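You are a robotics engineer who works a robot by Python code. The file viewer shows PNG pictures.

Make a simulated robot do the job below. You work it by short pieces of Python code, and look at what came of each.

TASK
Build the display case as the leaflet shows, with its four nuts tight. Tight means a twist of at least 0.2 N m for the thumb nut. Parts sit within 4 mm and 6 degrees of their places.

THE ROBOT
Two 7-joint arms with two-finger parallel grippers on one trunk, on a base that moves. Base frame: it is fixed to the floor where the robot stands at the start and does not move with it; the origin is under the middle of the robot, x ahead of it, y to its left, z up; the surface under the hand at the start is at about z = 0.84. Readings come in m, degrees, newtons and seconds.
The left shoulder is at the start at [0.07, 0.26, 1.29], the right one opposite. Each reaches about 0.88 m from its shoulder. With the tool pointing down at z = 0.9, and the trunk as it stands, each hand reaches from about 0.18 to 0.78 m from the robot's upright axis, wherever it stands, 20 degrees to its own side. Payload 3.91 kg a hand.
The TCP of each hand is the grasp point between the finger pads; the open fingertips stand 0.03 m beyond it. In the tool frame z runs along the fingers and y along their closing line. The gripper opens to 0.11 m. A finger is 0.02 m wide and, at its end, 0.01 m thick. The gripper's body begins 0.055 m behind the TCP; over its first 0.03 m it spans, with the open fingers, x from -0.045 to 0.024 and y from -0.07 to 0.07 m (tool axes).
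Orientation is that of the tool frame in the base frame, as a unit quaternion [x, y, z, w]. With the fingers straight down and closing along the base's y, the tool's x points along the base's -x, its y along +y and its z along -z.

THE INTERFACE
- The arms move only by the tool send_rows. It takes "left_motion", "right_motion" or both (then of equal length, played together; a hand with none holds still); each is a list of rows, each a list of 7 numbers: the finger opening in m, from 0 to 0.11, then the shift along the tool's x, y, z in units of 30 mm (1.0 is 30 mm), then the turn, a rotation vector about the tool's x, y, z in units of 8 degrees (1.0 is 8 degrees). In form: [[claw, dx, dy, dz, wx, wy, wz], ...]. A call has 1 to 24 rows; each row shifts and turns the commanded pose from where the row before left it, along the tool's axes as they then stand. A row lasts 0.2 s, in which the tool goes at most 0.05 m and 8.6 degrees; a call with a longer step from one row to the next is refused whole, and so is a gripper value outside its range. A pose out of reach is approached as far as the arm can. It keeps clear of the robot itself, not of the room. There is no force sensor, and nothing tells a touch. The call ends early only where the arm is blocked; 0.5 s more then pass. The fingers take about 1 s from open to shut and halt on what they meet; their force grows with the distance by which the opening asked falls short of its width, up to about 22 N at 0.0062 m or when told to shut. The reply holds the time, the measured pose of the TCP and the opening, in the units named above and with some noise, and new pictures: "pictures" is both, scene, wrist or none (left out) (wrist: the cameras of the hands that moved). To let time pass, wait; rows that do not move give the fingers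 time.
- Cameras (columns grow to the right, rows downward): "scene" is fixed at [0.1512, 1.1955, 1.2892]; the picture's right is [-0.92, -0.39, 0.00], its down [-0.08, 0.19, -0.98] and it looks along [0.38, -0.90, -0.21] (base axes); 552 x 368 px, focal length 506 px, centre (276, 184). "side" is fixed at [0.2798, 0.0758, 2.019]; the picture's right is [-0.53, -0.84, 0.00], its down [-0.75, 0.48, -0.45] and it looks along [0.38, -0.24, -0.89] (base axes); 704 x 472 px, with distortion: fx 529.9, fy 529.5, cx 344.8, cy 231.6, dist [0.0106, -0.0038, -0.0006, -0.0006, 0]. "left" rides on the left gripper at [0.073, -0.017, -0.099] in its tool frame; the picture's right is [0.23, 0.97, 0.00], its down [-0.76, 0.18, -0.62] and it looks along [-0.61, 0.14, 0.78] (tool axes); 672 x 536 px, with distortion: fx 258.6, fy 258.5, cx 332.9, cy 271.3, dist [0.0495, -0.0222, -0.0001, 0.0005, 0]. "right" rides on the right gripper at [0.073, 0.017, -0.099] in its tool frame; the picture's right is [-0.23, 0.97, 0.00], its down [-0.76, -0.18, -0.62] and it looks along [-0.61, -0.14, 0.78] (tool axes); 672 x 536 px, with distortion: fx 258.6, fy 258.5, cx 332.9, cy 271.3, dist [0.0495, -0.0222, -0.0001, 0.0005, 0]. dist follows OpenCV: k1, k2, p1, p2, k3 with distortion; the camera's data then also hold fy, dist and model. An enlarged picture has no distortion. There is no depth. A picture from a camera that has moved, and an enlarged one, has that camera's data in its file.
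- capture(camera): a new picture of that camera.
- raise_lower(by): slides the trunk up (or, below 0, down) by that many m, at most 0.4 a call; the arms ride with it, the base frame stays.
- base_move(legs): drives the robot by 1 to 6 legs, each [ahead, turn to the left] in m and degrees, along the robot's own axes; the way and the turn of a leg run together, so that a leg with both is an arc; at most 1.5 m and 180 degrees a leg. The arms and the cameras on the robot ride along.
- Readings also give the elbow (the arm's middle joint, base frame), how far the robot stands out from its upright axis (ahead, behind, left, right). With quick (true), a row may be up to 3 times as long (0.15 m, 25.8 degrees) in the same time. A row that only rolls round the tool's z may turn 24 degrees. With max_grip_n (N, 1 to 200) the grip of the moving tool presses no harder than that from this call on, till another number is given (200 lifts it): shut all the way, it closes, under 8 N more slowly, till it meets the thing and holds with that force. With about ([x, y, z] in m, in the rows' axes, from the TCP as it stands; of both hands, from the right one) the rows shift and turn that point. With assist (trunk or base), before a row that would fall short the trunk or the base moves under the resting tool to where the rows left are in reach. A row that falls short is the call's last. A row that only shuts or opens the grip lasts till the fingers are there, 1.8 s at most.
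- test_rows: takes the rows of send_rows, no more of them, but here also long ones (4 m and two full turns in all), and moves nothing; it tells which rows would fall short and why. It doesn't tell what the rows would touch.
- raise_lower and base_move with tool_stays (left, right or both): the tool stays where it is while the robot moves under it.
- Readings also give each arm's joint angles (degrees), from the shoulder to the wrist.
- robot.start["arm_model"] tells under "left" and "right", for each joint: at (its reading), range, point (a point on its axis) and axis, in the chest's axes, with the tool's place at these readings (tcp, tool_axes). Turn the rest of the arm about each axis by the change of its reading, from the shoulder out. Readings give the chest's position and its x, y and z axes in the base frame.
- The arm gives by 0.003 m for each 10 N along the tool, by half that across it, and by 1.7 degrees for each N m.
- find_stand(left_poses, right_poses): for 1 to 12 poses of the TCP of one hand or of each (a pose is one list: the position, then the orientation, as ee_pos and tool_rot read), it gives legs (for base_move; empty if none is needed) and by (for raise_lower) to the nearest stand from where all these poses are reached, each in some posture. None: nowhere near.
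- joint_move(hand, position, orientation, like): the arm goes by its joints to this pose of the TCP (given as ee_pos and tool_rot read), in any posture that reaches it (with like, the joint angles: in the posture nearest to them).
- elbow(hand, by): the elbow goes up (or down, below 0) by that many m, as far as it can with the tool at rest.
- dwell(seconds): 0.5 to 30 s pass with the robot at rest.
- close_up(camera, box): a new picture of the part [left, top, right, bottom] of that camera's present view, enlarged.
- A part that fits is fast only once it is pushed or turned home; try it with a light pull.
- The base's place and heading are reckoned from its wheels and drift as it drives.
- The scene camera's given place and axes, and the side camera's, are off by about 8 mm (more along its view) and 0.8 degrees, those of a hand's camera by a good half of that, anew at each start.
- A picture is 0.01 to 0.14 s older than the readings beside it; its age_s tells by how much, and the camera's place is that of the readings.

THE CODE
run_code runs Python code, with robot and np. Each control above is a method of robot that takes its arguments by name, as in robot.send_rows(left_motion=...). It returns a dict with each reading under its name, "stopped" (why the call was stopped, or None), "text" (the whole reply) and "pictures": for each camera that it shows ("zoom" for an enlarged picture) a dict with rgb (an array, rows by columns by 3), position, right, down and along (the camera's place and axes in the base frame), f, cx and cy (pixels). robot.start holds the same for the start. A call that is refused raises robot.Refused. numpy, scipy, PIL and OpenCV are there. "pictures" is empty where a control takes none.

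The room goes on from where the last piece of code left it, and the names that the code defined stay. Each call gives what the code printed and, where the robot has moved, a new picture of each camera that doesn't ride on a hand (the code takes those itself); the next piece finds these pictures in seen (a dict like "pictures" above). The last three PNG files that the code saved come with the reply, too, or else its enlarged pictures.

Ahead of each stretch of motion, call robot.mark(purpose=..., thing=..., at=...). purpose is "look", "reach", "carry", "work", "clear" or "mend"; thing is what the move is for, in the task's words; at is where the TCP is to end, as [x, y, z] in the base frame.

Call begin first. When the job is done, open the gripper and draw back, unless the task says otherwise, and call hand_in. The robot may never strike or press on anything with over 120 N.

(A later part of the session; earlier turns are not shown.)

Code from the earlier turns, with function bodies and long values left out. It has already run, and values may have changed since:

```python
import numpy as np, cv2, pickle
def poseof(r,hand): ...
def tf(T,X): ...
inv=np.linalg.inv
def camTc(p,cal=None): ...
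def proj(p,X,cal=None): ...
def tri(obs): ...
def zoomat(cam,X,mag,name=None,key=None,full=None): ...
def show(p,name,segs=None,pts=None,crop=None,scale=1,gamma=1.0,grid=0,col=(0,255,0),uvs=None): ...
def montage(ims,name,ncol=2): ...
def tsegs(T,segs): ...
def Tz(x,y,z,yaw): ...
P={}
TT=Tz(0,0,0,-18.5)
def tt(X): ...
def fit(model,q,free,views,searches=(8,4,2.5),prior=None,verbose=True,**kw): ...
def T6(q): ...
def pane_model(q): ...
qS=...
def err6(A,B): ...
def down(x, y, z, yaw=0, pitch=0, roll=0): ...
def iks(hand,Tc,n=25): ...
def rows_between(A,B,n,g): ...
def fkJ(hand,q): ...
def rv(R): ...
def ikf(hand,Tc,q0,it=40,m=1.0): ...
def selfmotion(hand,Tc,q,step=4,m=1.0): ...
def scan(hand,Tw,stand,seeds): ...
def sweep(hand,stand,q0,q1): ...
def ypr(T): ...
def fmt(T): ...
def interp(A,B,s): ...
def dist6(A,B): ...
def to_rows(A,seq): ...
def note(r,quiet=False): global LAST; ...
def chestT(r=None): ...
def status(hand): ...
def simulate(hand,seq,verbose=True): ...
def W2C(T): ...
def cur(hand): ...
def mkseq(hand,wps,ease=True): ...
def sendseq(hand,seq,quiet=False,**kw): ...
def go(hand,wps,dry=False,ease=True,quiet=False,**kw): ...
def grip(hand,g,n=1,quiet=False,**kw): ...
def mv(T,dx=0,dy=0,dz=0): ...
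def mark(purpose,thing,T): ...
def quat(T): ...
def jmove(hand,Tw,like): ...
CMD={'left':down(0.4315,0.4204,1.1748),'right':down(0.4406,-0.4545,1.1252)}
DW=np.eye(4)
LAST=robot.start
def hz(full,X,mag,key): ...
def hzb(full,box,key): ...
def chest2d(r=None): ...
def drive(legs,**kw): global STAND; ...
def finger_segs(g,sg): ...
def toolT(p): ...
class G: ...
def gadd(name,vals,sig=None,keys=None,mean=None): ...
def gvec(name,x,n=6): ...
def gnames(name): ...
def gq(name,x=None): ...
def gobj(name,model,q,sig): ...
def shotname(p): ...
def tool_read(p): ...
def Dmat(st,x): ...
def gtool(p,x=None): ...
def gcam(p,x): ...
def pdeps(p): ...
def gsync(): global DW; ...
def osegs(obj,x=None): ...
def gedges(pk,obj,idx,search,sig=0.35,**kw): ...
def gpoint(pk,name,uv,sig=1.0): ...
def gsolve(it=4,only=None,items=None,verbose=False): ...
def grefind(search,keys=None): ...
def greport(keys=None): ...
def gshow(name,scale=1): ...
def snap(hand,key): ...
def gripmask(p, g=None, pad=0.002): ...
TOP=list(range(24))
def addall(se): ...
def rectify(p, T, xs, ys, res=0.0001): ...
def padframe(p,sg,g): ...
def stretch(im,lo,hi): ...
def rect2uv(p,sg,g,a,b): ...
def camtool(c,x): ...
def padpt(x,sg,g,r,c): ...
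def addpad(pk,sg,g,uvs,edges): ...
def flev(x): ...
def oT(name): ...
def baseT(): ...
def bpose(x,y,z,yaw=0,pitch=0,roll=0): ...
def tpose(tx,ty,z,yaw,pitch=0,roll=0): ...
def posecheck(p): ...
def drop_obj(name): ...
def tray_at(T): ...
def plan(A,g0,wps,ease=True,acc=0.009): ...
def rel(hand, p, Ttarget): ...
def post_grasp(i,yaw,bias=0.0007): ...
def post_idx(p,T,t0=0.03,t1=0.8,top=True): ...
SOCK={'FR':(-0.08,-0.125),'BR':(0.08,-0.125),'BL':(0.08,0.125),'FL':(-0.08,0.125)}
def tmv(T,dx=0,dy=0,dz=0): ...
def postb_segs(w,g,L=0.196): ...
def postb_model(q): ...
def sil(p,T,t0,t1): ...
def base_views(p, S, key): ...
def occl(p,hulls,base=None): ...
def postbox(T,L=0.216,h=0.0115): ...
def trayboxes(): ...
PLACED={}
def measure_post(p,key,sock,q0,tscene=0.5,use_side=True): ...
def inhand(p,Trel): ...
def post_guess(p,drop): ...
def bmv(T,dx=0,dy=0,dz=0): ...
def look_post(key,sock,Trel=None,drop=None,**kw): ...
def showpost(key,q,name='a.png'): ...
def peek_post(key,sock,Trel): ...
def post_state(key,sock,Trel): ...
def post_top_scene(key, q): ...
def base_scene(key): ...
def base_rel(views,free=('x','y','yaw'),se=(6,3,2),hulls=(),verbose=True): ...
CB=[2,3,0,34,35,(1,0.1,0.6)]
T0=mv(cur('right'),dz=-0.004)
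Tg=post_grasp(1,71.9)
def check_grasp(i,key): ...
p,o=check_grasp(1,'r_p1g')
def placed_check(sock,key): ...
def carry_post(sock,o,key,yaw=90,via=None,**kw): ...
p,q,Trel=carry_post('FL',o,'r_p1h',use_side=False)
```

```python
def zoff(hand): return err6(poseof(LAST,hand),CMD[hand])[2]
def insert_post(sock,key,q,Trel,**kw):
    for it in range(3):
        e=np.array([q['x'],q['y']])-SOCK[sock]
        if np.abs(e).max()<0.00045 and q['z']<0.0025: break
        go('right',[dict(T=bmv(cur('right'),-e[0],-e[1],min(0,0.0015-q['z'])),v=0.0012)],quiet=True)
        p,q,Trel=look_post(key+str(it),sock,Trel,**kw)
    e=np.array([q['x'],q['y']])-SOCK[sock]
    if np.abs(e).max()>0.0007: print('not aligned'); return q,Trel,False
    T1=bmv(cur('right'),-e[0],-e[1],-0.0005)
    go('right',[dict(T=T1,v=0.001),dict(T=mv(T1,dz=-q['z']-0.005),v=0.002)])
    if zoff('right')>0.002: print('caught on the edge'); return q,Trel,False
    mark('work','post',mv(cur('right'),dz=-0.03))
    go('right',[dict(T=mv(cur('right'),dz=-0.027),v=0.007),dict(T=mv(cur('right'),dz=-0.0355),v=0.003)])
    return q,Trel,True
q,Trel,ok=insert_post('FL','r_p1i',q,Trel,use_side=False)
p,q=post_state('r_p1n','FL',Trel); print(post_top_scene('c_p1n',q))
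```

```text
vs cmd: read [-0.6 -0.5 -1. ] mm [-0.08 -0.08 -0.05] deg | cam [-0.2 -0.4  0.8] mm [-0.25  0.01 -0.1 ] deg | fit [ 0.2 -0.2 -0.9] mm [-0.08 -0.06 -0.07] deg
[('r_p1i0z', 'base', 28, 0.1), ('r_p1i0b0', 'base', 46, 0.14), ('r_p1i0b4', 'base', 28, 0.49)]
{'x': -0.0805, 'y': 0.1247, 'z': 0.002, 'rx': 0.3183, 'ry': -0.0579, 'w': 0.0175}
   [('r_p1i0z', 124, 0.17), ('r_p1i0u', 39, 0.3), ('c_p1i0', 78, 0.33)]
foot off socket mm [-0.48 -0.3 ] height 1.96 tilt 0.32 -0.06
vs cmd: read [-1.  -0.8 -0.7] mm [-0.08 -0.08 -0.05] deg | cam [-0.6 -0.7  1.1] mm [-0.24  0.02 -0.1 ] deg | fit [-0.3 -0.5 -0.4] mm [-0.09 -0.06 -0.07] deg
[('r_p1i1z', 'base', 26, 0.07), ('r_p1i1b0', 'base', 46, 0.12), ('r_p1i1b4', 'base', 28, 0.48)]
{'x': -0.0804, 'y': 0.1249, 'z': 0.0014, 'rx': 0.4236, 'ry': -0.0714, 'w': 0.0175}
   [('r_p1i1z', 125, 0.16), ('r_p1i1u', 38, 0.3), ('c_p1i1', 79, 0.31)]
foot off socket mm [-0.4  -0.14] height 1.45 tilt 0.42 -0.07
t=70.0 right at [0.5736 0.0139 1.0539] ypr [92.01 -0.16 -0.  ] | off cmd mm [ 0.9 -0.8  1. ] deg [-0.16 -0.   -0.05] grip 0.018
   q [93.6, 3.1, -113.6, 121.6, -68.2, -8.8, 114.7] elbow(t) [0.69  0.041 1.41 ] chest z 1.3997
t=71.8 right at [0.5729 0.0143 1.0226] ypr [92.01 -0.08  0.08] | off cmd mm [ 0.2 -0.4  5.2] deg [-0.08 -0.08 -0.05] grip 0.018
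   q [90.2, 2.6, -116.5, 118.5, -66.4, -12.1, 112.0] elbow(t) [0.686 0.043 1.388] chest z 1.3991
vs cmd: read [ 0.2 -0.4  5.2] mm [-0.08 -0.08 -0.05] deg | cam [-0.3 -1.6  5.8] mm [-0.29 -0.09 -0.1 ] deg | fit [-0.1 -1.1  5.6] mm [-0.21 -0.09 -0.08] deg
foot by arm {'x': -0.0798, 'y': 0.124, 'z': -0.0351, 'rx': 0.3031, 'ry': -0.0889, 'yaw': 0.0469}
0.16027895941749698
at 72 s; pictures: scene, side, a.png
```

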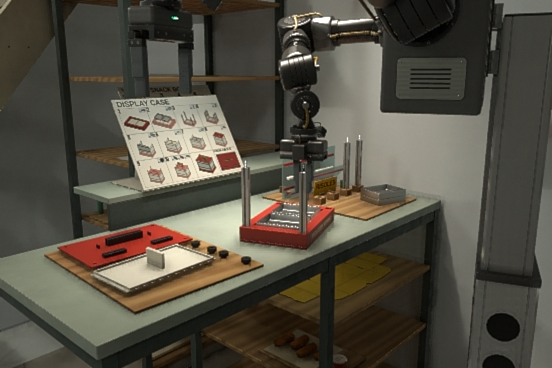

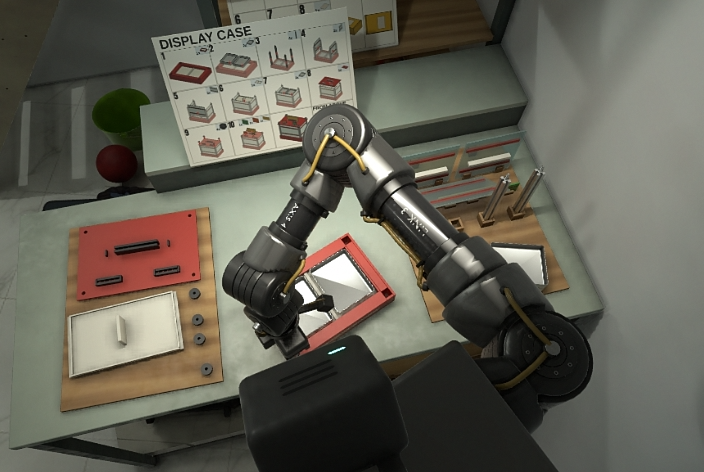

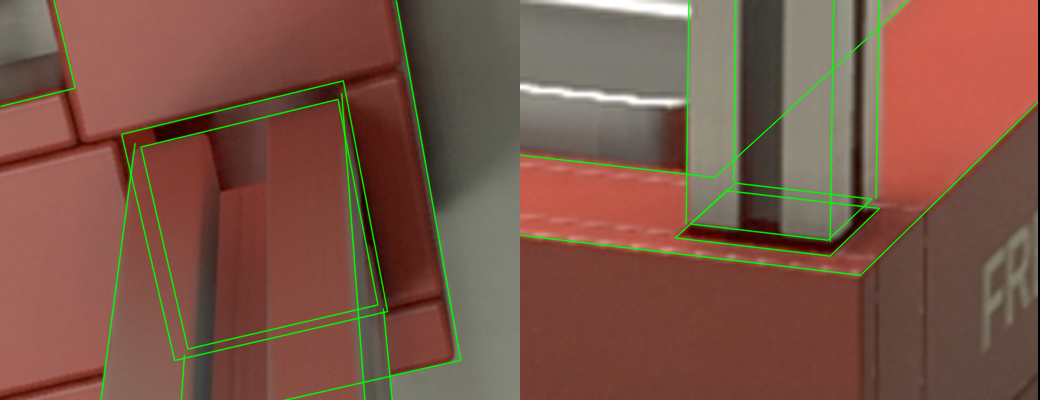

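```python
def release_post(sock):
    T0=mv(cur('right'),dz=0.004); mark('clear','post',mv(T0,dz=0.09))
    sendseq('right',[(W2C(T0),0.0),(W2C(T0),0.0),(W2C(T0),0.04)],quiet=True)
    PLACED[sock]=dict(x=SOCK[sock][0],y=SOCK[sock][1],z=-0.035,rx=0,ry=0,yaw=0,w=0.0177,L=0.195); return T0
T0=release_post('FL')
Tg=post_grasp(2,71.9)
w=[dict(T=mv(T0,dz=0.09),v=0.03,b=0.045,g=0.045),dict(T=mv(Tg,dz=0.09),v=0.04,b=0.03),dict(T=Tg,v=0.02)]
seq=mkseq('right',w); assert simulate('right',seq)<0.002
mark('reach','post',Tg); sendseq('right',seq)
p,o=check_grasp(2,'r_p2g')
q=placed_check('FL','_pFL')
montage([show(P['r_p2gt'],None,segs=osegs('post2'),gamma=0.7),show(P['s_pFL'],None,segs=postb_model(q),gamma=0.7)],'a.png')
```

```text
sim: rows 25 worst 0.0 end q [ 100.   76. -129.   86.  -61.    5.   29.] min elbow ty -0.409
t=78.7 right at [ 0.6124 -0.5637  1.0231] ypr [72.08 -0.07  0.09] | off cmd mm [-1.4 -3.6  0.5] deg [-0.09 -0.07  0.18] grip 0.0449
   q [95.5, 77.0, -122.5, 84.8, -63.0, 3.5, 26.9] elbow(t) [ 0.554 -0.398  1.396] chest z 1.3997
[('r_p2gz', 'post2', 113, 0.32), ('r_p2gt', 'post2', 125, 0.52)]
vs cmd: read [-1.4 -3.6  0.5] mm [-0.09 -0.07  0.18] deg | cam [-1.1 -4.   1.4] mm [-0.16 -0.04  0.2 ] deg | fit [-1.1 -3.4  0.8] mm [ 0.05 -0.11  0.19] deg
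post top in tool [-0.0035 -0.0008 -0.0192] yaw -0.1670384181752098
FL top off mm [-0.37  0.01  1.4 ] tilt -0.11 -0.99
at 79 s; pictures: scene, side, a.png
```

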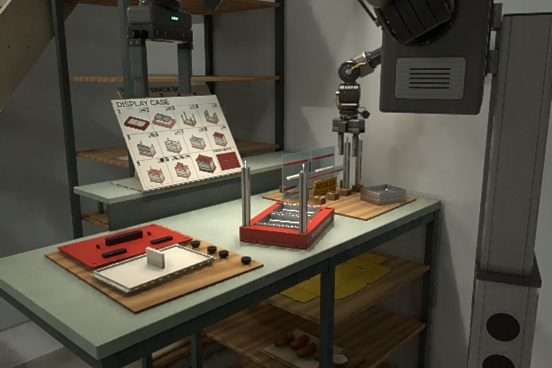

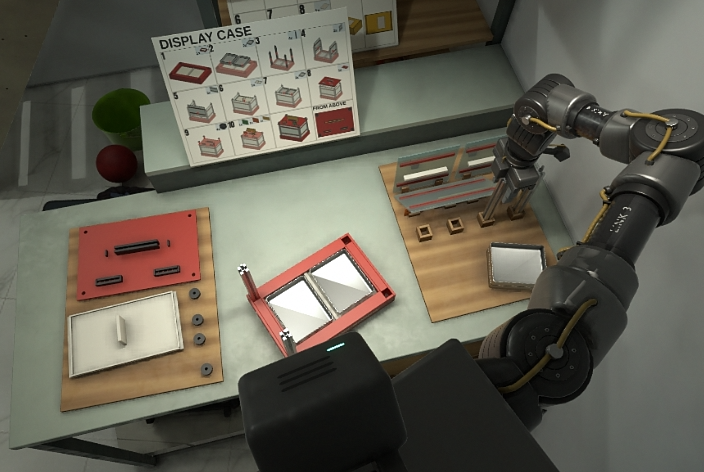

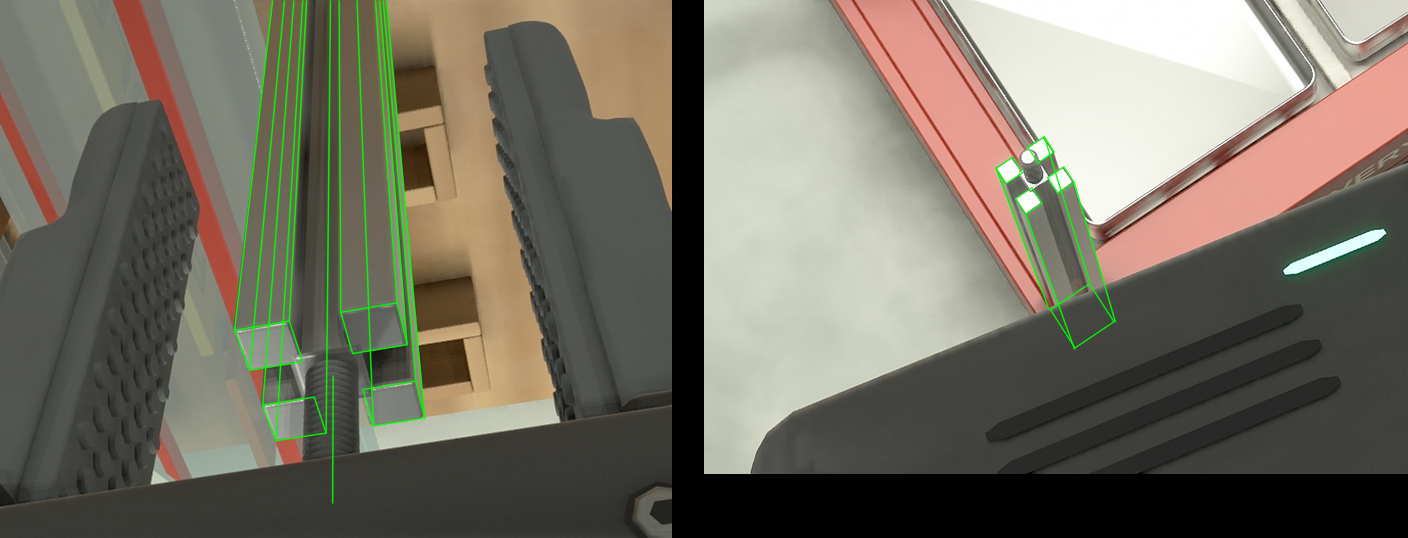

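```python
go('right',[dict(T=cur('right')@Tz(-0.0015,-0.0003,0.001,0),v=0.001)])
p,o=check_grasp(2,'r_p2g2')
assert abs(o[0])<0.002 and abs(o[1])<0.0015
p,q,Trel=carry_post('BR',o,'r_p2h')
```

```text
t=79.4 right at [ 0.6141 -0.5605  1.0226] ypr [72.08  0.03  0.16] | off cmd mm [-0.6 -1.8  1. ] deg [-0.03 -0.16  0.18] grip 0.0449
   q [95.2, 76.6, -122.4, 85.2, -62.7, 3.3, 27.6] elbow(t) [ 0.556 -0.395  1.394] chest z 1.3998
[('r_p2g2z', 'post2', 116, 0.33), ('r_p2g2t', 'post2', 128, 0.44)]
vs cmd: read [-0.6 -1.8  1. ] mm [-0.03 -0.16  0.18] deg | cam [ 0.6 -0.4  1.1] mm [-0.07 -0.11  0.17] deg | fit [-0.1 -1.   0.8] mm [ 0.12 -0.21  0.21] deg
post top in tool [ 0.0006 -0.0003 -0.0203] yaw -0.2890213618374844
sim: rows 23 worst 0.0 end q [  95.   38. -114.   98.  -69.    1.   57.] min elbow ty -0.418
t=85.4 right at [ 0.7394 -0.2313  1.0662] ypr [91.85 -0.16  0.16] | off cmd mm [-1.3  0.   2.6] deg [-0.16 -0.17 -0.28] grip 0.0179
   q [97.4, 37.8, -117.2, 99.0, -66.8, 2.1, 59.0] elbow(t) [ 0.699 -0.188  1.424] chest z 1.3971
vs cmd: read [-1.3  0.   2.6] mm [-0.16 -0.16 -0.28] deg | cam [-1.  -0.1  2.9] mm [-0.22 -0.17 -0.32] deg | fit [-2.1  0.6  1.9] mm [-0.33 -0.28 -0.17] deg
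[('r_p2hz', 'base', 47, 0.43), ('r_p2hb1', 'base', 19, 0.04), ('r_p2hb3', 'base', 137, 0.3), ('r_p2hb5', 'base', 38, 0.04)]
{'x': 0.0786, 'y': -0.1245, 'z': 0.0024, 'rx': -0.4219, 'ry': -0.1888, 'w': 0.018}
   [('r_p2hz', 111, 0.14), ('r_p2hu', 37, 0.28), ('c_p2h', 73, 0.71), ('s_p2h', 46, 0.79)]
foot off socket mm [-1.4   0.46] height 2.37 tilt -0.42 -0.19
at 85 s; pictures: scene, side, a.png
```

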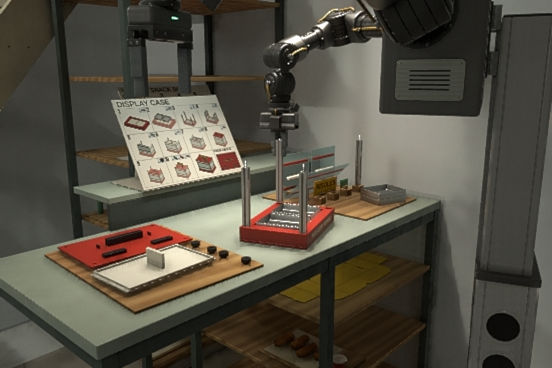

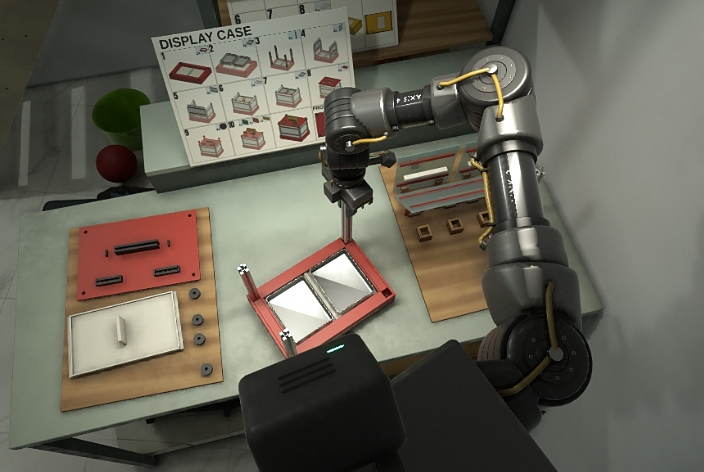

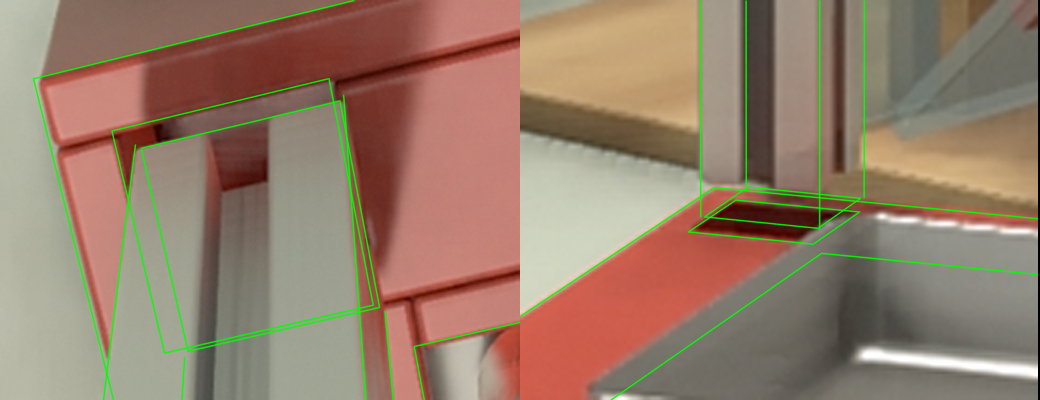

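```python
def measure_post(p,key,sock,q0,tscene=0.5,use_side=True,scene_bottom=True):
    S=tf(baseT(),[*SOCK[sock],0]); Tp=baseT()@T6(q0); Trel=inv(gtool(p))@Tp
    ks=[key+'z']+base_views(p,S,key); hulls=[postbox(Tp)]+trayboxes()+[postbox(baseT()@T6(v)) for v in PLACED.values()]
    for se in(14,6,3):
        for k in ks: gedges(k,'base',TOP,se,mask=occl(P[k],hulls))
        gsolve(2,only=[shotname(p)])
    posecheck(p); greport([(k,'base') for k in ks])
    q0=dict(q0,**inhand(p,Trel)); Tp=baseT()@T6(q0)
    hz(p,tf(Tp,[0,0,0.11]),2.2,key+'u')
    k2='c'+key[1:]; k3='s'+key[1:]
    def near_bottom(pp):
        c=tf(inv(Tp),camTc(pp)[:3,3]); out=[]
        for j,n in zip((4,5,6,7),[(0,-1),(1,0),(0,1),(-1,0)]):
            if c[:2]@n>0.03: out+=[(j,0.08,0.28),(j,0.72,0.92)]
        return out
    views=[(key+'z',sil(P[key+'z'],Tp,0.02,0.5)+near_bottom(p)),(key+'u',sil(p,Tp,0.3,0.72)),(k2,sil(P[k2],Tp,0.02,tscene))]
    if use_side: views.append((k3,sil(P[k3],Tp,0.03,0.5)))
    q,E=fit(postb_model,q0,['x','y','rx','ry'],views,searches=(9,5,3,2),prior=dict(rx=0.1,ry=0.1))
    print('foot off socket mm',((np.array([q['x'],q['y']])-SOCK[sock])*1e3).round(2),'height',round(q['z']*1e3,2),'tilt',round(q['rx'],2),round(q['ry'],2))
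    return q
R=np.eye(4); R[:3,:3]=(inv(down(0,0,0,90)))[:3,:3]; R[:3,3]=[o[0],0,0.195+o[2]]
q=measure_post(p,'r_p2h','BR',dict(inhand(p,R),w=0.0177,L=0.195)); showpost('r_p2h',q); Trel=inv(gtool(p))@baseT()@T6(q)
```

```text
vs cmd: read [-1.3  0.   2.6] mm [-0.16 -0.16 -0.28] deg | cam [-1.  -0.1  2.9] mm [-0.22 -0.17 -0.32] deg | fit [-2.1  0.6  1.9] mm [-0.33 -0.29 -0.17] deg
[('r_p2hz', 'base', 47, 0.48), ('r_p2hb3', 'base', 138, 0.31), ('r_p2hb5', 'base', 38, 0.03)]
{'x': 0.0783, 'y': -0.1255, 'rx': -0.9291, 'ry': 0.0188}
   [('r_p2hz', 109, 0.35), ('r_p2hu', 39, 0.31), ('c_p2h', 64, 0.97), ('s_p2h', 46, 0.71)]
foot off socket mm [-1.66 -0.48] height 6.06 tilt -0.93 0.02
at 85 s; pictures: a.png
```

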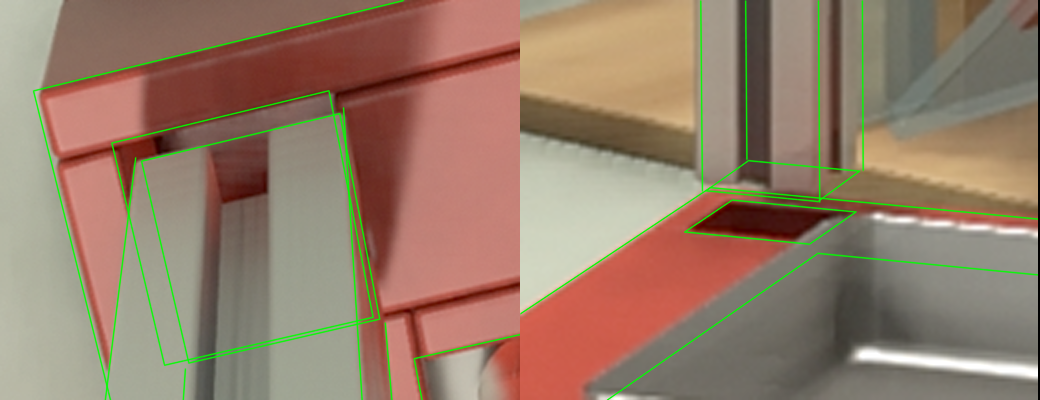

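```python
SIDX={'FR':8,'BR':12,'BL':16,'FL':20}
def measure_post(p,key,sock,q0,**kw):
    S=tf(baseT(),[*SOCK[sock],0]); Tp=baseT()@T6(q0); Trel=inv(gtool(p))@Tp
    ks=[key+'z']+base_views(p,S,key); hulls=[postbox(Tp)]+trayboxes()+[postbox(baseT()@T6(v)) for v in PLACED.values()]
    for se in(14,6,3):
        for k in ks: gedges(k,'base',TOP,se,mask=occl(P[k],hulls))
        gsolve(2,only=[shotname(p)])
    posecheck(p)
    q0=dict(q0,**inhand(p,Trel)); Tp=baseT()@T6(q0); z=P[key+'z']
    c=tf(inv(Tp),camTc(z)[:3,3]); nb=[]
    for j,n in zip((4,5,6,7),[(0,-1),(1,0),(0,1),(-1,0)]):
        if c[:2]@n>0.03: nb+=[(j,0.08,0.28),(j,0.72,0.92)]
    q,E=fit(postb_model,q0,['x','y'],[(key+'z',sil(z,Tp,0.01,0.25)+nb)],searches=(9,5,3,2),verbose=False)
    S0=tsegs(inv(baseT()),osegs('base')); B=baseT(); m=lambda qq: tsegs(B@T6(qq),S0); j=SIDX[sock]
    qs,E=fit(m,dict(x=0,y=0,z=0,yaw=0),['x','y'],[(key+'z',[j,j+1,j+2,j+3,4,5,6,7,0,1,2,3])],searches=(4,2.5),mask=occl(z,[postbox(B@T6(q),h=0.0095)]+trayboxes()),verbose=False,step=3)
    k2='c'+key[1:]; qc,E=fit(postb_model,q,['x'],[(k2,sil(P[k2],Tp,0.02,0.25))],searches=(4,2),verbose=False)
    q['show']=dict(q); q['x']-=qs['x']; q['y']-=qs['y']; q['qs']=qs
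    print('foot off socket mm',((np.array([q['x'],q['y']])-SOCK[sock])*1e3).round(2),'height',round(q['z']*1e3,2),'local shift',round(qs['x']*1e3,2),round(qs['y']*1e3,2),'scene x',round((qc['x']-SOCK[sock][0])*1e3,2))
    return q
def showpost(key,q,name='a.png'):
    S=tf(baseT(),[q['x'],q['y'],0]); ims=[]; B=baseT()
    for k,w,h,s,qq,sb in((key+'z',130,100,2,q['show'],tsegs(B@T6(q['qs'])@inv(B),osegs('base')[:24])),('c'+key[1:],70,54,3.7,q,osegs('base')[:24])):
        u,v=proj(P[k],S)[0]; ims.append(show(P[k],None,segs=postb_model(qq)[:8]+sb,gamma=0.7,crop=(u-w,v-h*1.1,u+w,v+h*0.9),scale=s))
    montage(ims,name)
q=measure_post(p,'r_p2h','BR',dict(inhand(p,R),w=0.0177,L=0.195)); showpost('r_p2h',q); Trel=inv(gtool(p))@baseT()@T6(q)
```

```text
vs cmd: read [-1.3  0.   2.6] mm [-0.16 -0.16 -0.28] deg | cam [-1.  -0.1  2.9] mm [-0.22 -0.17 -0.32] deg | fit [-2.1  0.6  1.9] mm [-0.33 -0.28 -0.17] deg
foot off socket mm [-1.72 -0.48] height 6.07 local shift 0.11 -0.03 scene x -0.65
at 85 s; pictures: a.png
```

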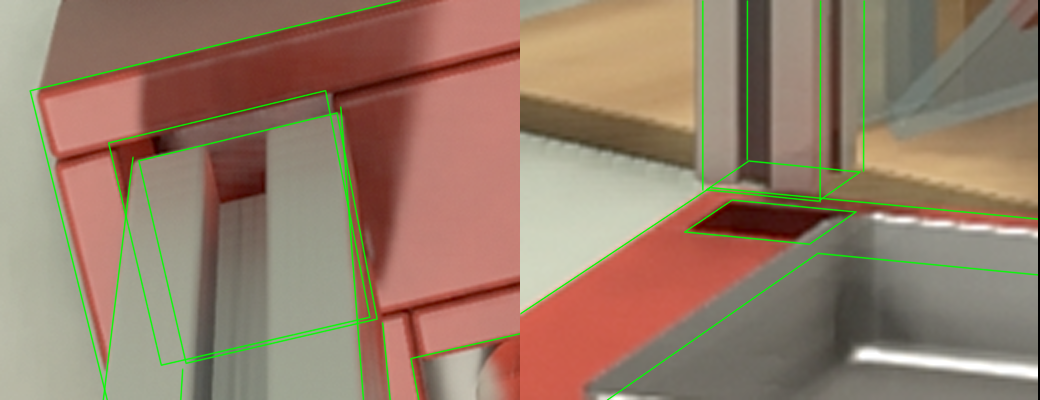

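```python
_mp=measure_post
def measure_post(p,key,sock,q0,**kw):
    q=_mp(p,key,sock,q0); k2='c'+key[1:]
    qc,E=fit(postb_model,q,['x'],[(k2,sil(P[k2],baseT()@T6(q),0.02,0.25))],searches=(4,2),verbose=False)
    if abs(qc['x']-q['x'])<0.0015: q['x']=(q['x']+qc['x'])/2
    return q
q['x']=0.08-0.0011; Trel=inv(gtool(p))@baseT()@T6(q)
q,Trel,ok=insert_post('BR','r_p2i',q,Trel)
p,q=post_state('r_p2n','BR',Trel); print(post_top_scene('c_p2n',q))
```

```text
vs cmd: read [-0.7 -1.5  1.2] mm [-0.16 -0.16 -0.28] deg | cam [-0.7 -0.2 -0.2] mm [-0.15 -0.03 -0.31] deg | fit [-1.  -0.7  0.4] mm [-0.33 -0.2  -0.16] deg
foot off socket mm [ 0.53 -1.25] height -0.02 local shift -0.21 -0.06 scene x 0.58
vs cmd: read [-0.  -1.2  0.7] mm [-0.16 -0.16 -0.28] deg | cam [ 0.4 -0.6 -0.2] mm [-0.26 -0.1  -0.22] deg | fit [-0.3 -0.7  0.5] mm [-0.37 -0.13 -0.12] deg
foot off socket mm [ 0.22 -0.2 ] height 0.14 local shift 0.01 -0.06 scene x 0.57
t=88.3 right at [ 0.7414 -0.232   1.0531] ypr [91.85 -0.16  0.16] | off cmd mm [ 0.6 -2.7 -0.3] deg [-0.16 -0.17 -0.28] grip 0.0179
   q [95.9, 37.4, -117.4, 97.9, -66.0, 1.3, 58.4] elbow(t) [ 0.698 -0.181  1.418] chest z 1.3972
t=89.9 right at [ 0.7403 -0.231   1.0246] ypr [91.85 -0.24  0.08] | off cmd mm [-0.5 -1.7  6.7] deg [-0.24 -0.09 -0.28] grip 0.0179
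   q [92.1, 36.4, -117.8, 94.7, -63.7, -0.4, 56.4] elbow(t) [ 0.698 -0.178  1.395] chest z 1.3976
vs cmd: read [-0.5 -1.7  6.7] mm [-0.24 -0.09 -0.28] deg | cam [1.5 0.  6.1] mm [-0.36  0.02 -0.25] deg | fit [ 0.7 -0.7  6.3] mm [-0.31 -0.02 -0.26] deg
foot by arm {'x': 0.0807, 'y': -0.1248, 'z': -0.0352, 'rx': -0.3107, 'ry': -0.0093, 'yaw': -0.0621}
0.16090969884375259
at 90 s; pictures: scene, side, a.png
```

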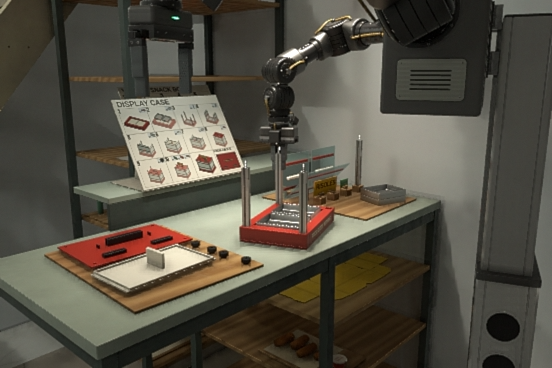

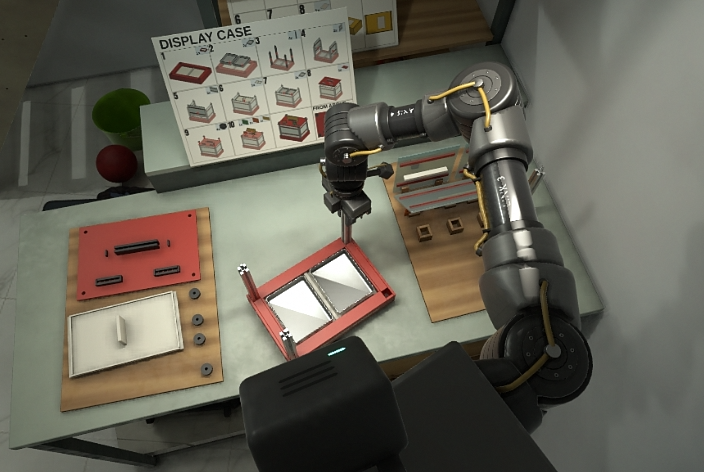

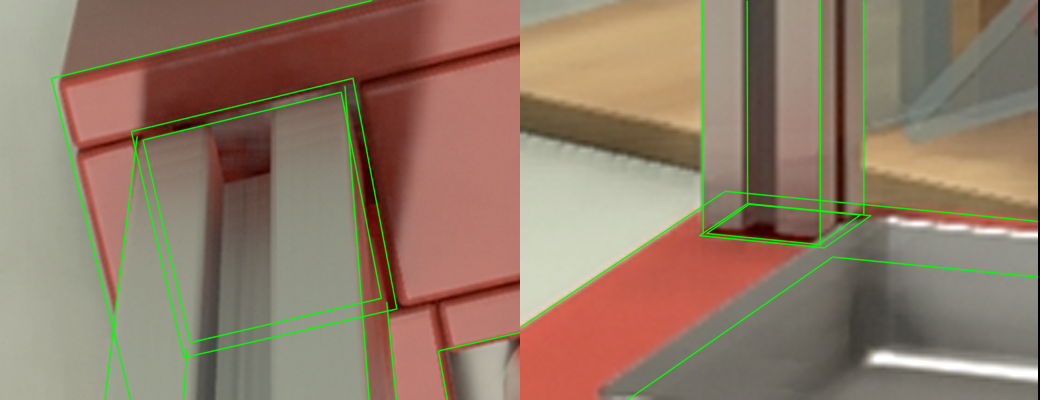

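```python
T0=release_post('BR')
Tg=post_grasp(3,161.9,bias=0)
w=[dict(T=mv(T0,dz=0.085),v=0.03,b=0.03,g=0.045),dict(T=tmv(Tg,dy=0.12,dz=0.085),v=0.04),dict(T=mv(Tg,dz=0.085),v=0.025,b=0.03),dict(T=Tg,v=0.016)]
seq=mkseq('right',w); e=simulate('right',seq)
q_=np.array(LAST['right_joint angles'],float); Ci=inv(chestT())
for N,g in seq[::2]:
    q_,e=ikf('right',Ci@N,q_,m=3); print(tt((DW@N)[:3,3]).round(3),ypr(N)[0].round(0),q_.round(0),tt(tf(DW@inv(Ci),fkJ('right',q_)[2][3])).round(3),round(e,4))
```

```text
sim: rows 25 worst 0.0 end q [ 104.   77. -137.   72.  -58.   13.  -74.] min elbow ty -0.413
[0.775 0.018 1.034] 92.0 [  93.   37. -117.   96.  -64.   -0.   57.] [ 0.7   -0.18   1.401] 0.0
[0.775 0.017 1.083] 92.0 [  99.   38. -116.  100.  -69.    3.   59.] [ 0.697 -0.188  1.432] 0.0
[ 0.774 -0.005  1.106] 97.0 [ 102.   42. -116.  102.  -70.    5.   53.] [ 0.688 -0.211  1.448] 0.0
[ 0.772 -0.061  1.107] 110.0 [ 105.   49. -119.  105.  -70.    5.   35.] [ 0.668 -0.258  1.451] 0.0
[ 0.769 -0.129  1.107] 125.0 [ 108.   58. -123.  106.  -70.    4.   12.] [ 0.638 -0.309  1.45 ] 0.0
[ 0.766 -0.197  1.107] 140.0 [ 111.   66. -127.  103.  -72.    4.  -14.] [ 0.603 -0.352  1.445] 0.0
[ 0.763 -0.263  1.107] 154.0 [ 115.   73. -130.   99.  -74.    5.  -40.] [ 0.571 -0.383  1.437] 0.0
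[ 0.761 -0.309  1.107] 162.0 [ 118.   77. -131.   93.  -75.    5.  -56.] [ 0.551 -0.399  1.43 ] 0.0
[ 0.761 -0.358  1.107] 162.0 [ 119.   80. -133.   86.  -77.    6.  -66.] [ 0.537 -0.409  1.424] 0.0
[ 0.761 -0.403  1.104] 162.0 [ 119.   81. -134.   77.  -77.    8.  -76.] [ 0.531 -0.413  1.42 ] 0.0
[ 0.761 -0.417  1.076] 162.0 [ 115.   80. -136.   74.  -70.   10.  -77.] [ 0.536 -0.411  1.414] 0.0
[ 0.761 -0.417  1.044] 162.0 [ 109.   79. -137.   73.  -63.   12.  -75.] [ 0.544 -0.405  1.407] 0.0
[ 0.761 -0.417  1.022] 162.0 [ 104.   77. -138.   72.  -58.   13.  -74.] [ 0.551 -0.4    1.401] 0.0
at 91 s; pictures: scene, side
```

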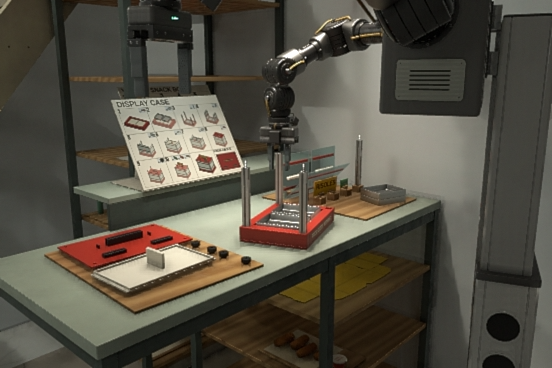

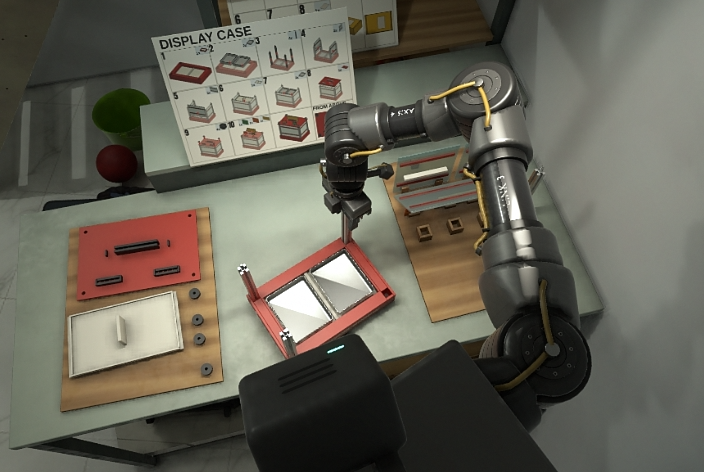

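```python
w[0]['g']=0.05
mark('reach','post',Tg); go('right',w)
print(LAST['stands out'])
p,o=check_grasp(3,'r_p3g')
q=placed_check('BR','_pBR')
montage([show(P['r_p3gt'],None,segs=osegs('post3'),gamma=0.7),show(P['s_pBR'],None,segs=postb_model(q),gamma=0.7)],'a.png')
```

```text
t=96.8 right at [ 0.5878 -0.6384  1.0241] ypr [161.74  -0.02  -0.11] | off cmd mm [-2.  -1.8  1.8] deg [-0.11  0.02 -0.16] grip 0.0497
   q [94.7, 78.8, -123.8, 70.8, -62.5, 10.0, -77.0] elbow(t) [ 0.543 -0.404  1.39 ] chest z 1.4009
[0.485, 0.284, 0.613, 0.774]
[('r_p3gz', 'post3', 116, 0.48), ('r_p3gt', 'post3', 134, 0.49)]
vs cmd: read [-2.  -1.8  1.8] mm [-0.11  0.02 -0.16] deg | cam [-1.8 -0.8  2.8] mm [-0.17 -0.03 -0.12] deg | fit [-1.9 -1.6  1.6] mm [-0.17  0.09 -0.1 ] deg
post top in tool [ 0.0012 -0.0022 -0.0187] yaw 0.0410092102671058
BR top off mm [ 0.38 -0.04  0.14] tilt -0.8 -1.14
at 97 s; pictures: scene, side, a.png
```

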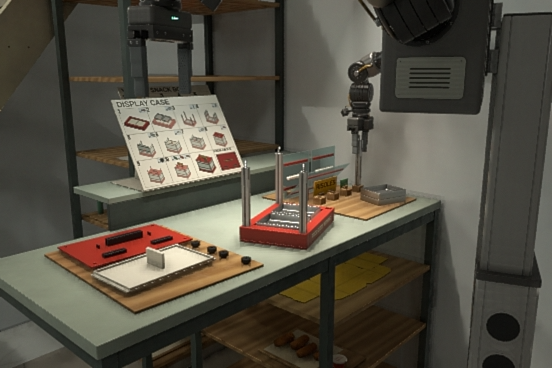

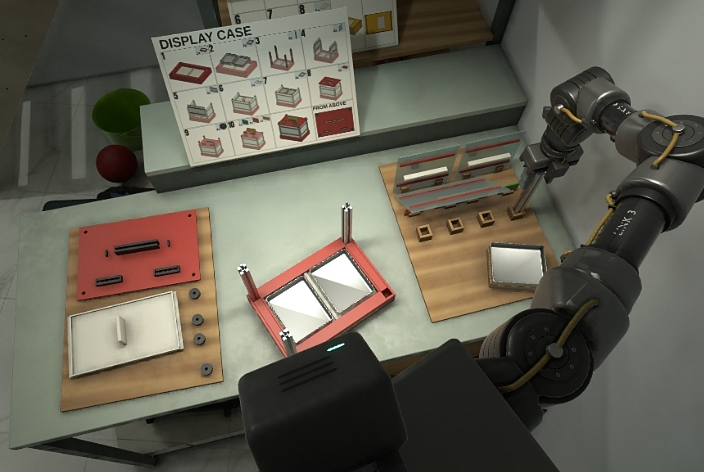

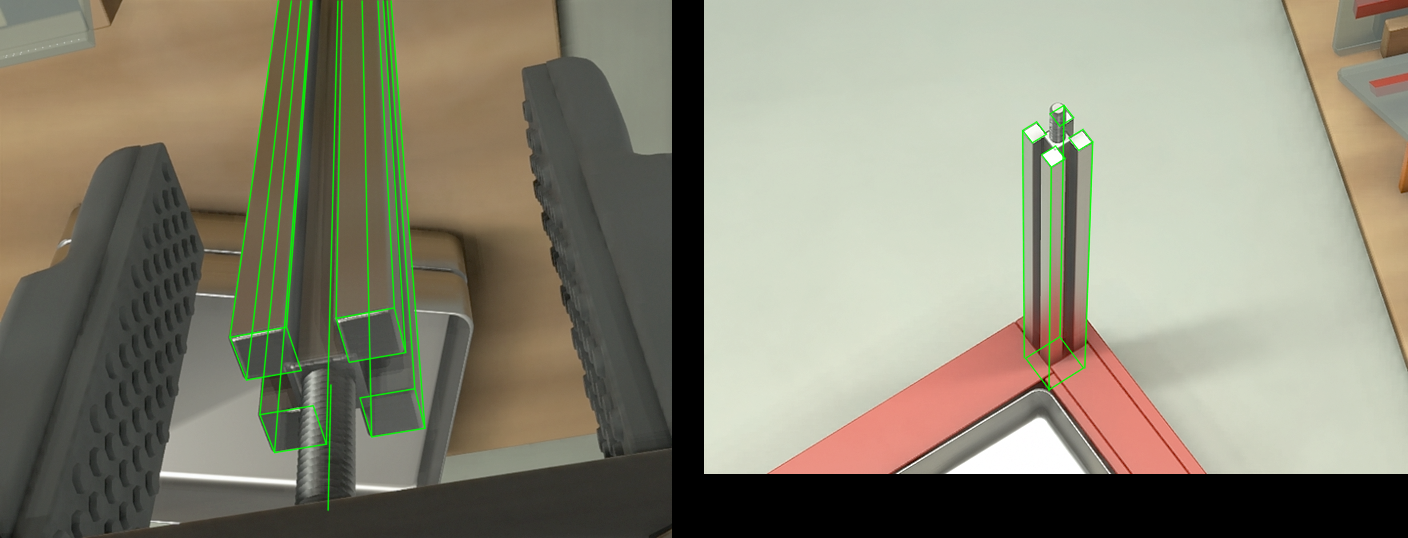

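```python
go('right',[dict(T=cur('right')@Tz(0.0004,-0.001,0.0005,0),v=0.001)],quiet=True)
p,o=check_grasp(3,'r_p3g2')
assert abs(o[0])<0.002 and abs(o[1])<0.0015
p,q,Trel=carry_post('FR',o,'r_p3h',yaw=180)
```

```text
[('r_p3g2z', 'post3', 113, 0.24), ('r_p3g2t', 'post3', 131, 0.63)]
vs cmd: read [-1.2 -1.8  2.3] mm [-0.13 -0.09 -0.16] deg | cam [ 0.6 -1.6  3.1] mm [-0.17 -0.12  0.05] deg | fit [-0.6 -1.9  2.8] mm [-0.01  0.05 -0.13] deg
post top in tool [-0.0005 -0.0013 -0.0179] yaw 0.22205450165333218
sim: rows 24 worst 0.0 end q [ 104.   45. -131.  134.  -60.  -13.  -10.] min elbow ty -0.432
t=103.8 right at [ 0.5815 -0.239   1.0667] ypr [-177.91   -0.23   -0.  ] | off cmd mm [-0.1 -1.7  1. ] deg [ 0.   -0.23 -0.06] grip 0.0174
   q [95.3, 49.1, -116.3, 134.3, -71.3, -13.1, -9.1] elbow(t) [ 0.673 -0.255  1.411] chest z 1.4014
vs cmd: read [-0.1 -1.7  1. ] mm [ 0.   -0.23 -0.06] deg | cam [ 1.3 -2.   0.8] mm [-0.07 -0.31 -0.03] deg | fit [ 0.5 -0.9  1.3] mm [-0.07 -0.17 -0.02] deg
foot off socket mm [ 0.52 -1.15] height 5.32 local shift 0.13 -0.02 scene x 0.36
at 104 s; pictures: scene, side, a.png
```

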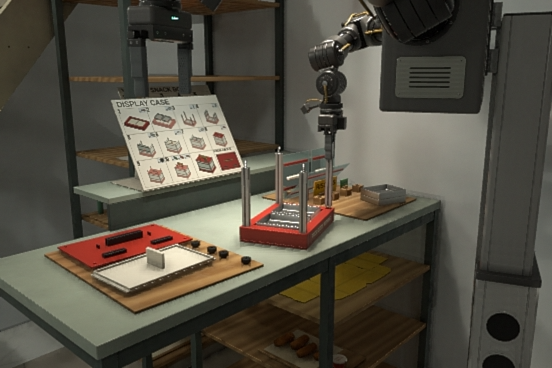

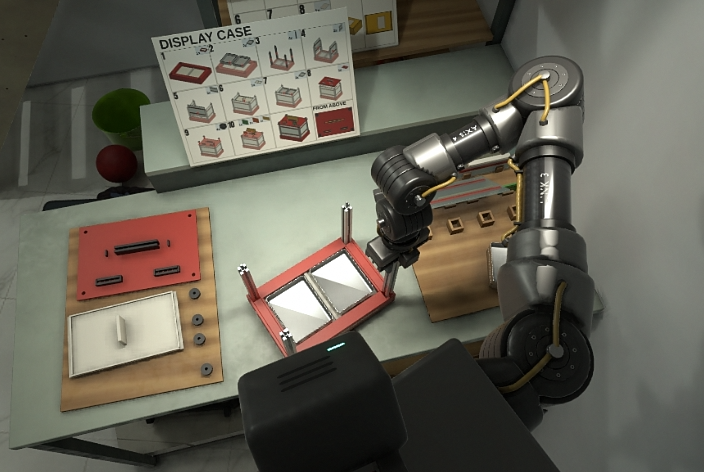

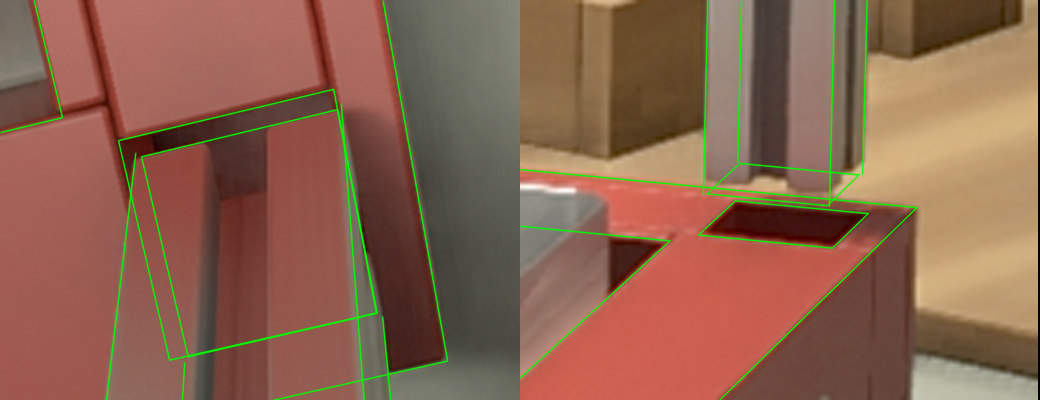

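```python
q['z']+=0.0008; Trel=inv(gtool(p))@baseT()@T6(q)
q,Trel,ok=insert_post('FR','r_p3i',q,Trel)
p,q=post_state('r_p3n','FR',Trel); print(post_top_scene('c_p3n',q))
```

```text
vs cmd: read [-0.9 -1.9  1.1] mm [ 0.   -0.23 -0.06] deg | cam [ 0.2 -1.8  1. ] mm [-0.15 -0.21 -0.07] deg | fit [-0.1 -1.1  1.7] mm [-0.1  -0.18 -0.03] deg
foot off socket mm [-0.4  -0.32] height 1.85 local shift 0.14 -0.0 scene x -0.64
vs cmd: read [-1.4 -2.4  1.2] mm [ 0.   -0.23 -0.06] deg | cam [-0.3 -2.3  1.2] mm [-0.13 -0.22 -0.07] deg | fit [-0.7 -1.7  1.9] mm [-0.08 -0.18 -0.03] deg
foot off socket mm [-0.43 -0.43] height 1.74 local shift 0.14 -0.01 scene x -0.91
vs cmd: read [-1.  -1.8  0.3] mm [ 0.   -0.23 -0.17] deg | cam [-1.  -2.4  0.4] mm [-0.23 -0.28 -0.12] deg | fit [-0.4 -1.9  1.3] mm [-0.11 -0.28 -0.06] deg
foot off socket mm [ 0.86 -0.34] height 0.86 local shift 0.05 0.01 scene x 0.26
t=107.0 right at [ 0.582  -0.2377  1.0568] ypr [-177.91    0.12   -0.11] | off cmd mm [ 0.3 -2.7  2.7] deg [-0.12  0.11 -0.06] grip 0.0174
   q [95.0, 48.3, -118.1, 133.2, -69.6, -13.8, -9.8] elbow(t) [ 0.675 -0.253  1.406] chest z 1.3982
caught on the edge
vs cmd: read [ 0.3 -2.7  2.7] mm [-0.12  0.11 -0.06] deg | cam [ 1.2 -1.7  1.7] mm [-0.06 -0.03 -0.12] deg | fit [ 0.9 -2.1  2.1] mm [-0.08  0.03 -0.1 ] deg
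foot by arm {'x': -0.0796, 'y': -0.1252, 'z': -0.0047, 'rx': -0.082, 'ry': 0.0316, 'yaw': 0.1036}
0.19069151386805572
at 107 s; pictures: scene, side, a.png
```

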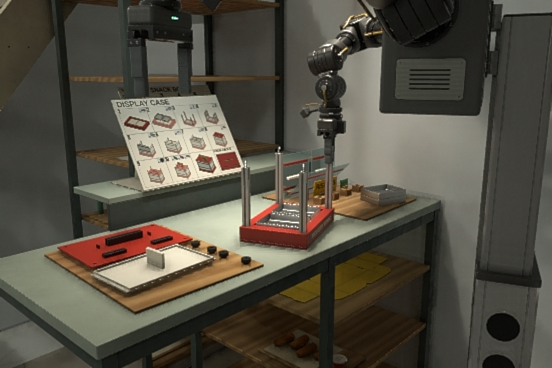

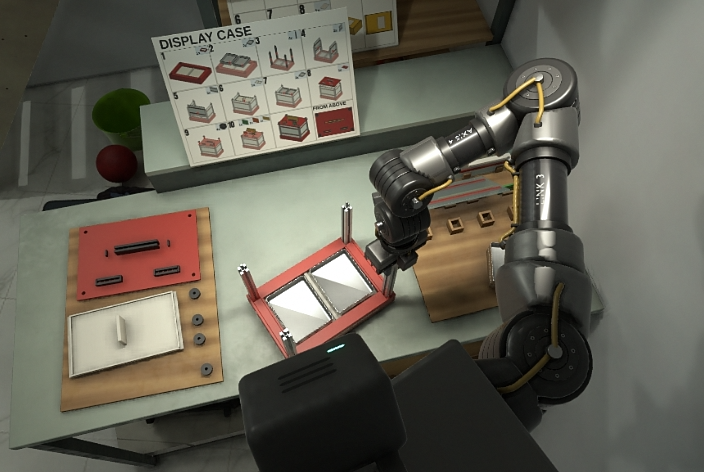

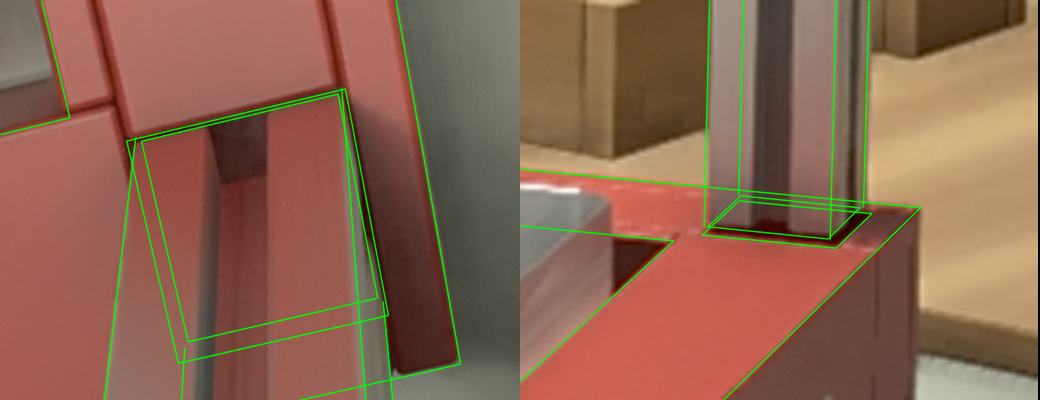

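```python
mark('work','post',mv(cur('right'),dz=-0.03))
go('right',[dict(T=mv(cur('right'),dz=-0.027),v=0.007),dict(T=mv(cur('right'),dz=-0.0355),v=0.003)])
p,q=post_state('r_p3o','FR',Trel); print(post_top_scene('c_p3o',q))
# refit the side panes with the refined cameras
for i in(0,1):
    zoomat('scene',tf(TT,[0.9,-0.214-0.167*i,0.93]),6,key='c_sp%d'%i)
    qS[i].update(z=0.8465,H=0.158,W=0.150,sw=0.136,z1=0.033,z2=0.123,lz=0.078,ld=0.011,lw=0.11,rx=0,ry=0)
montage([show(P['s_sp%d'%i],None,segs=pane_model(qS[i]),gamma=0.7) for i in(0,1)]+[show(P['c_sp0'],None,segs=pane_model(qS[0])+pane_model(qS[1]),gamma=0.7),show(P['c_R2'],None,segs=pane_model(qS[0])+pane_model(qS[1]),gamma=0.7)],'a.png')
print(G.x['ptRBnl.2'],G.x['ptRBfl.2'])
```

```text
t=108.9 right at [ 0.5829 -0.2358  1.025 ] ypr [-177.91    0.12   -0.23] | off cmd mm [ 1.2 -0.8  6.4] deg [-0.23  0.11 -0.06] grip 0.0174
   q [90.1, 47.5, -118.5, 129.7, -67.6, -17.6, -12.8] elbow(t) [ 0.675 -0.247  1.386] chest z 1.3978
vs cmd: read [ 1.2 -0.8  6.4] mm [-0.23  0.11 -0.06] deg | cam [ 1.2 -1.8  7.1] mm [-0.26  0.04 -0.08] deg | fit [ 1.2 -1.4  6.8] mm [-0.25  0.07 -0.07] deg
foot by arm {'x': -0.0794, 'y': -0.125, 'z': -0.0354, 'rx': -0.2471, 'ry': 0.0758, 'yaw': 0.1298}
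0.1595600768849642
0.8468200053862933 0.846666004111166
at 109 s; pictures: scene, side, a.png
```

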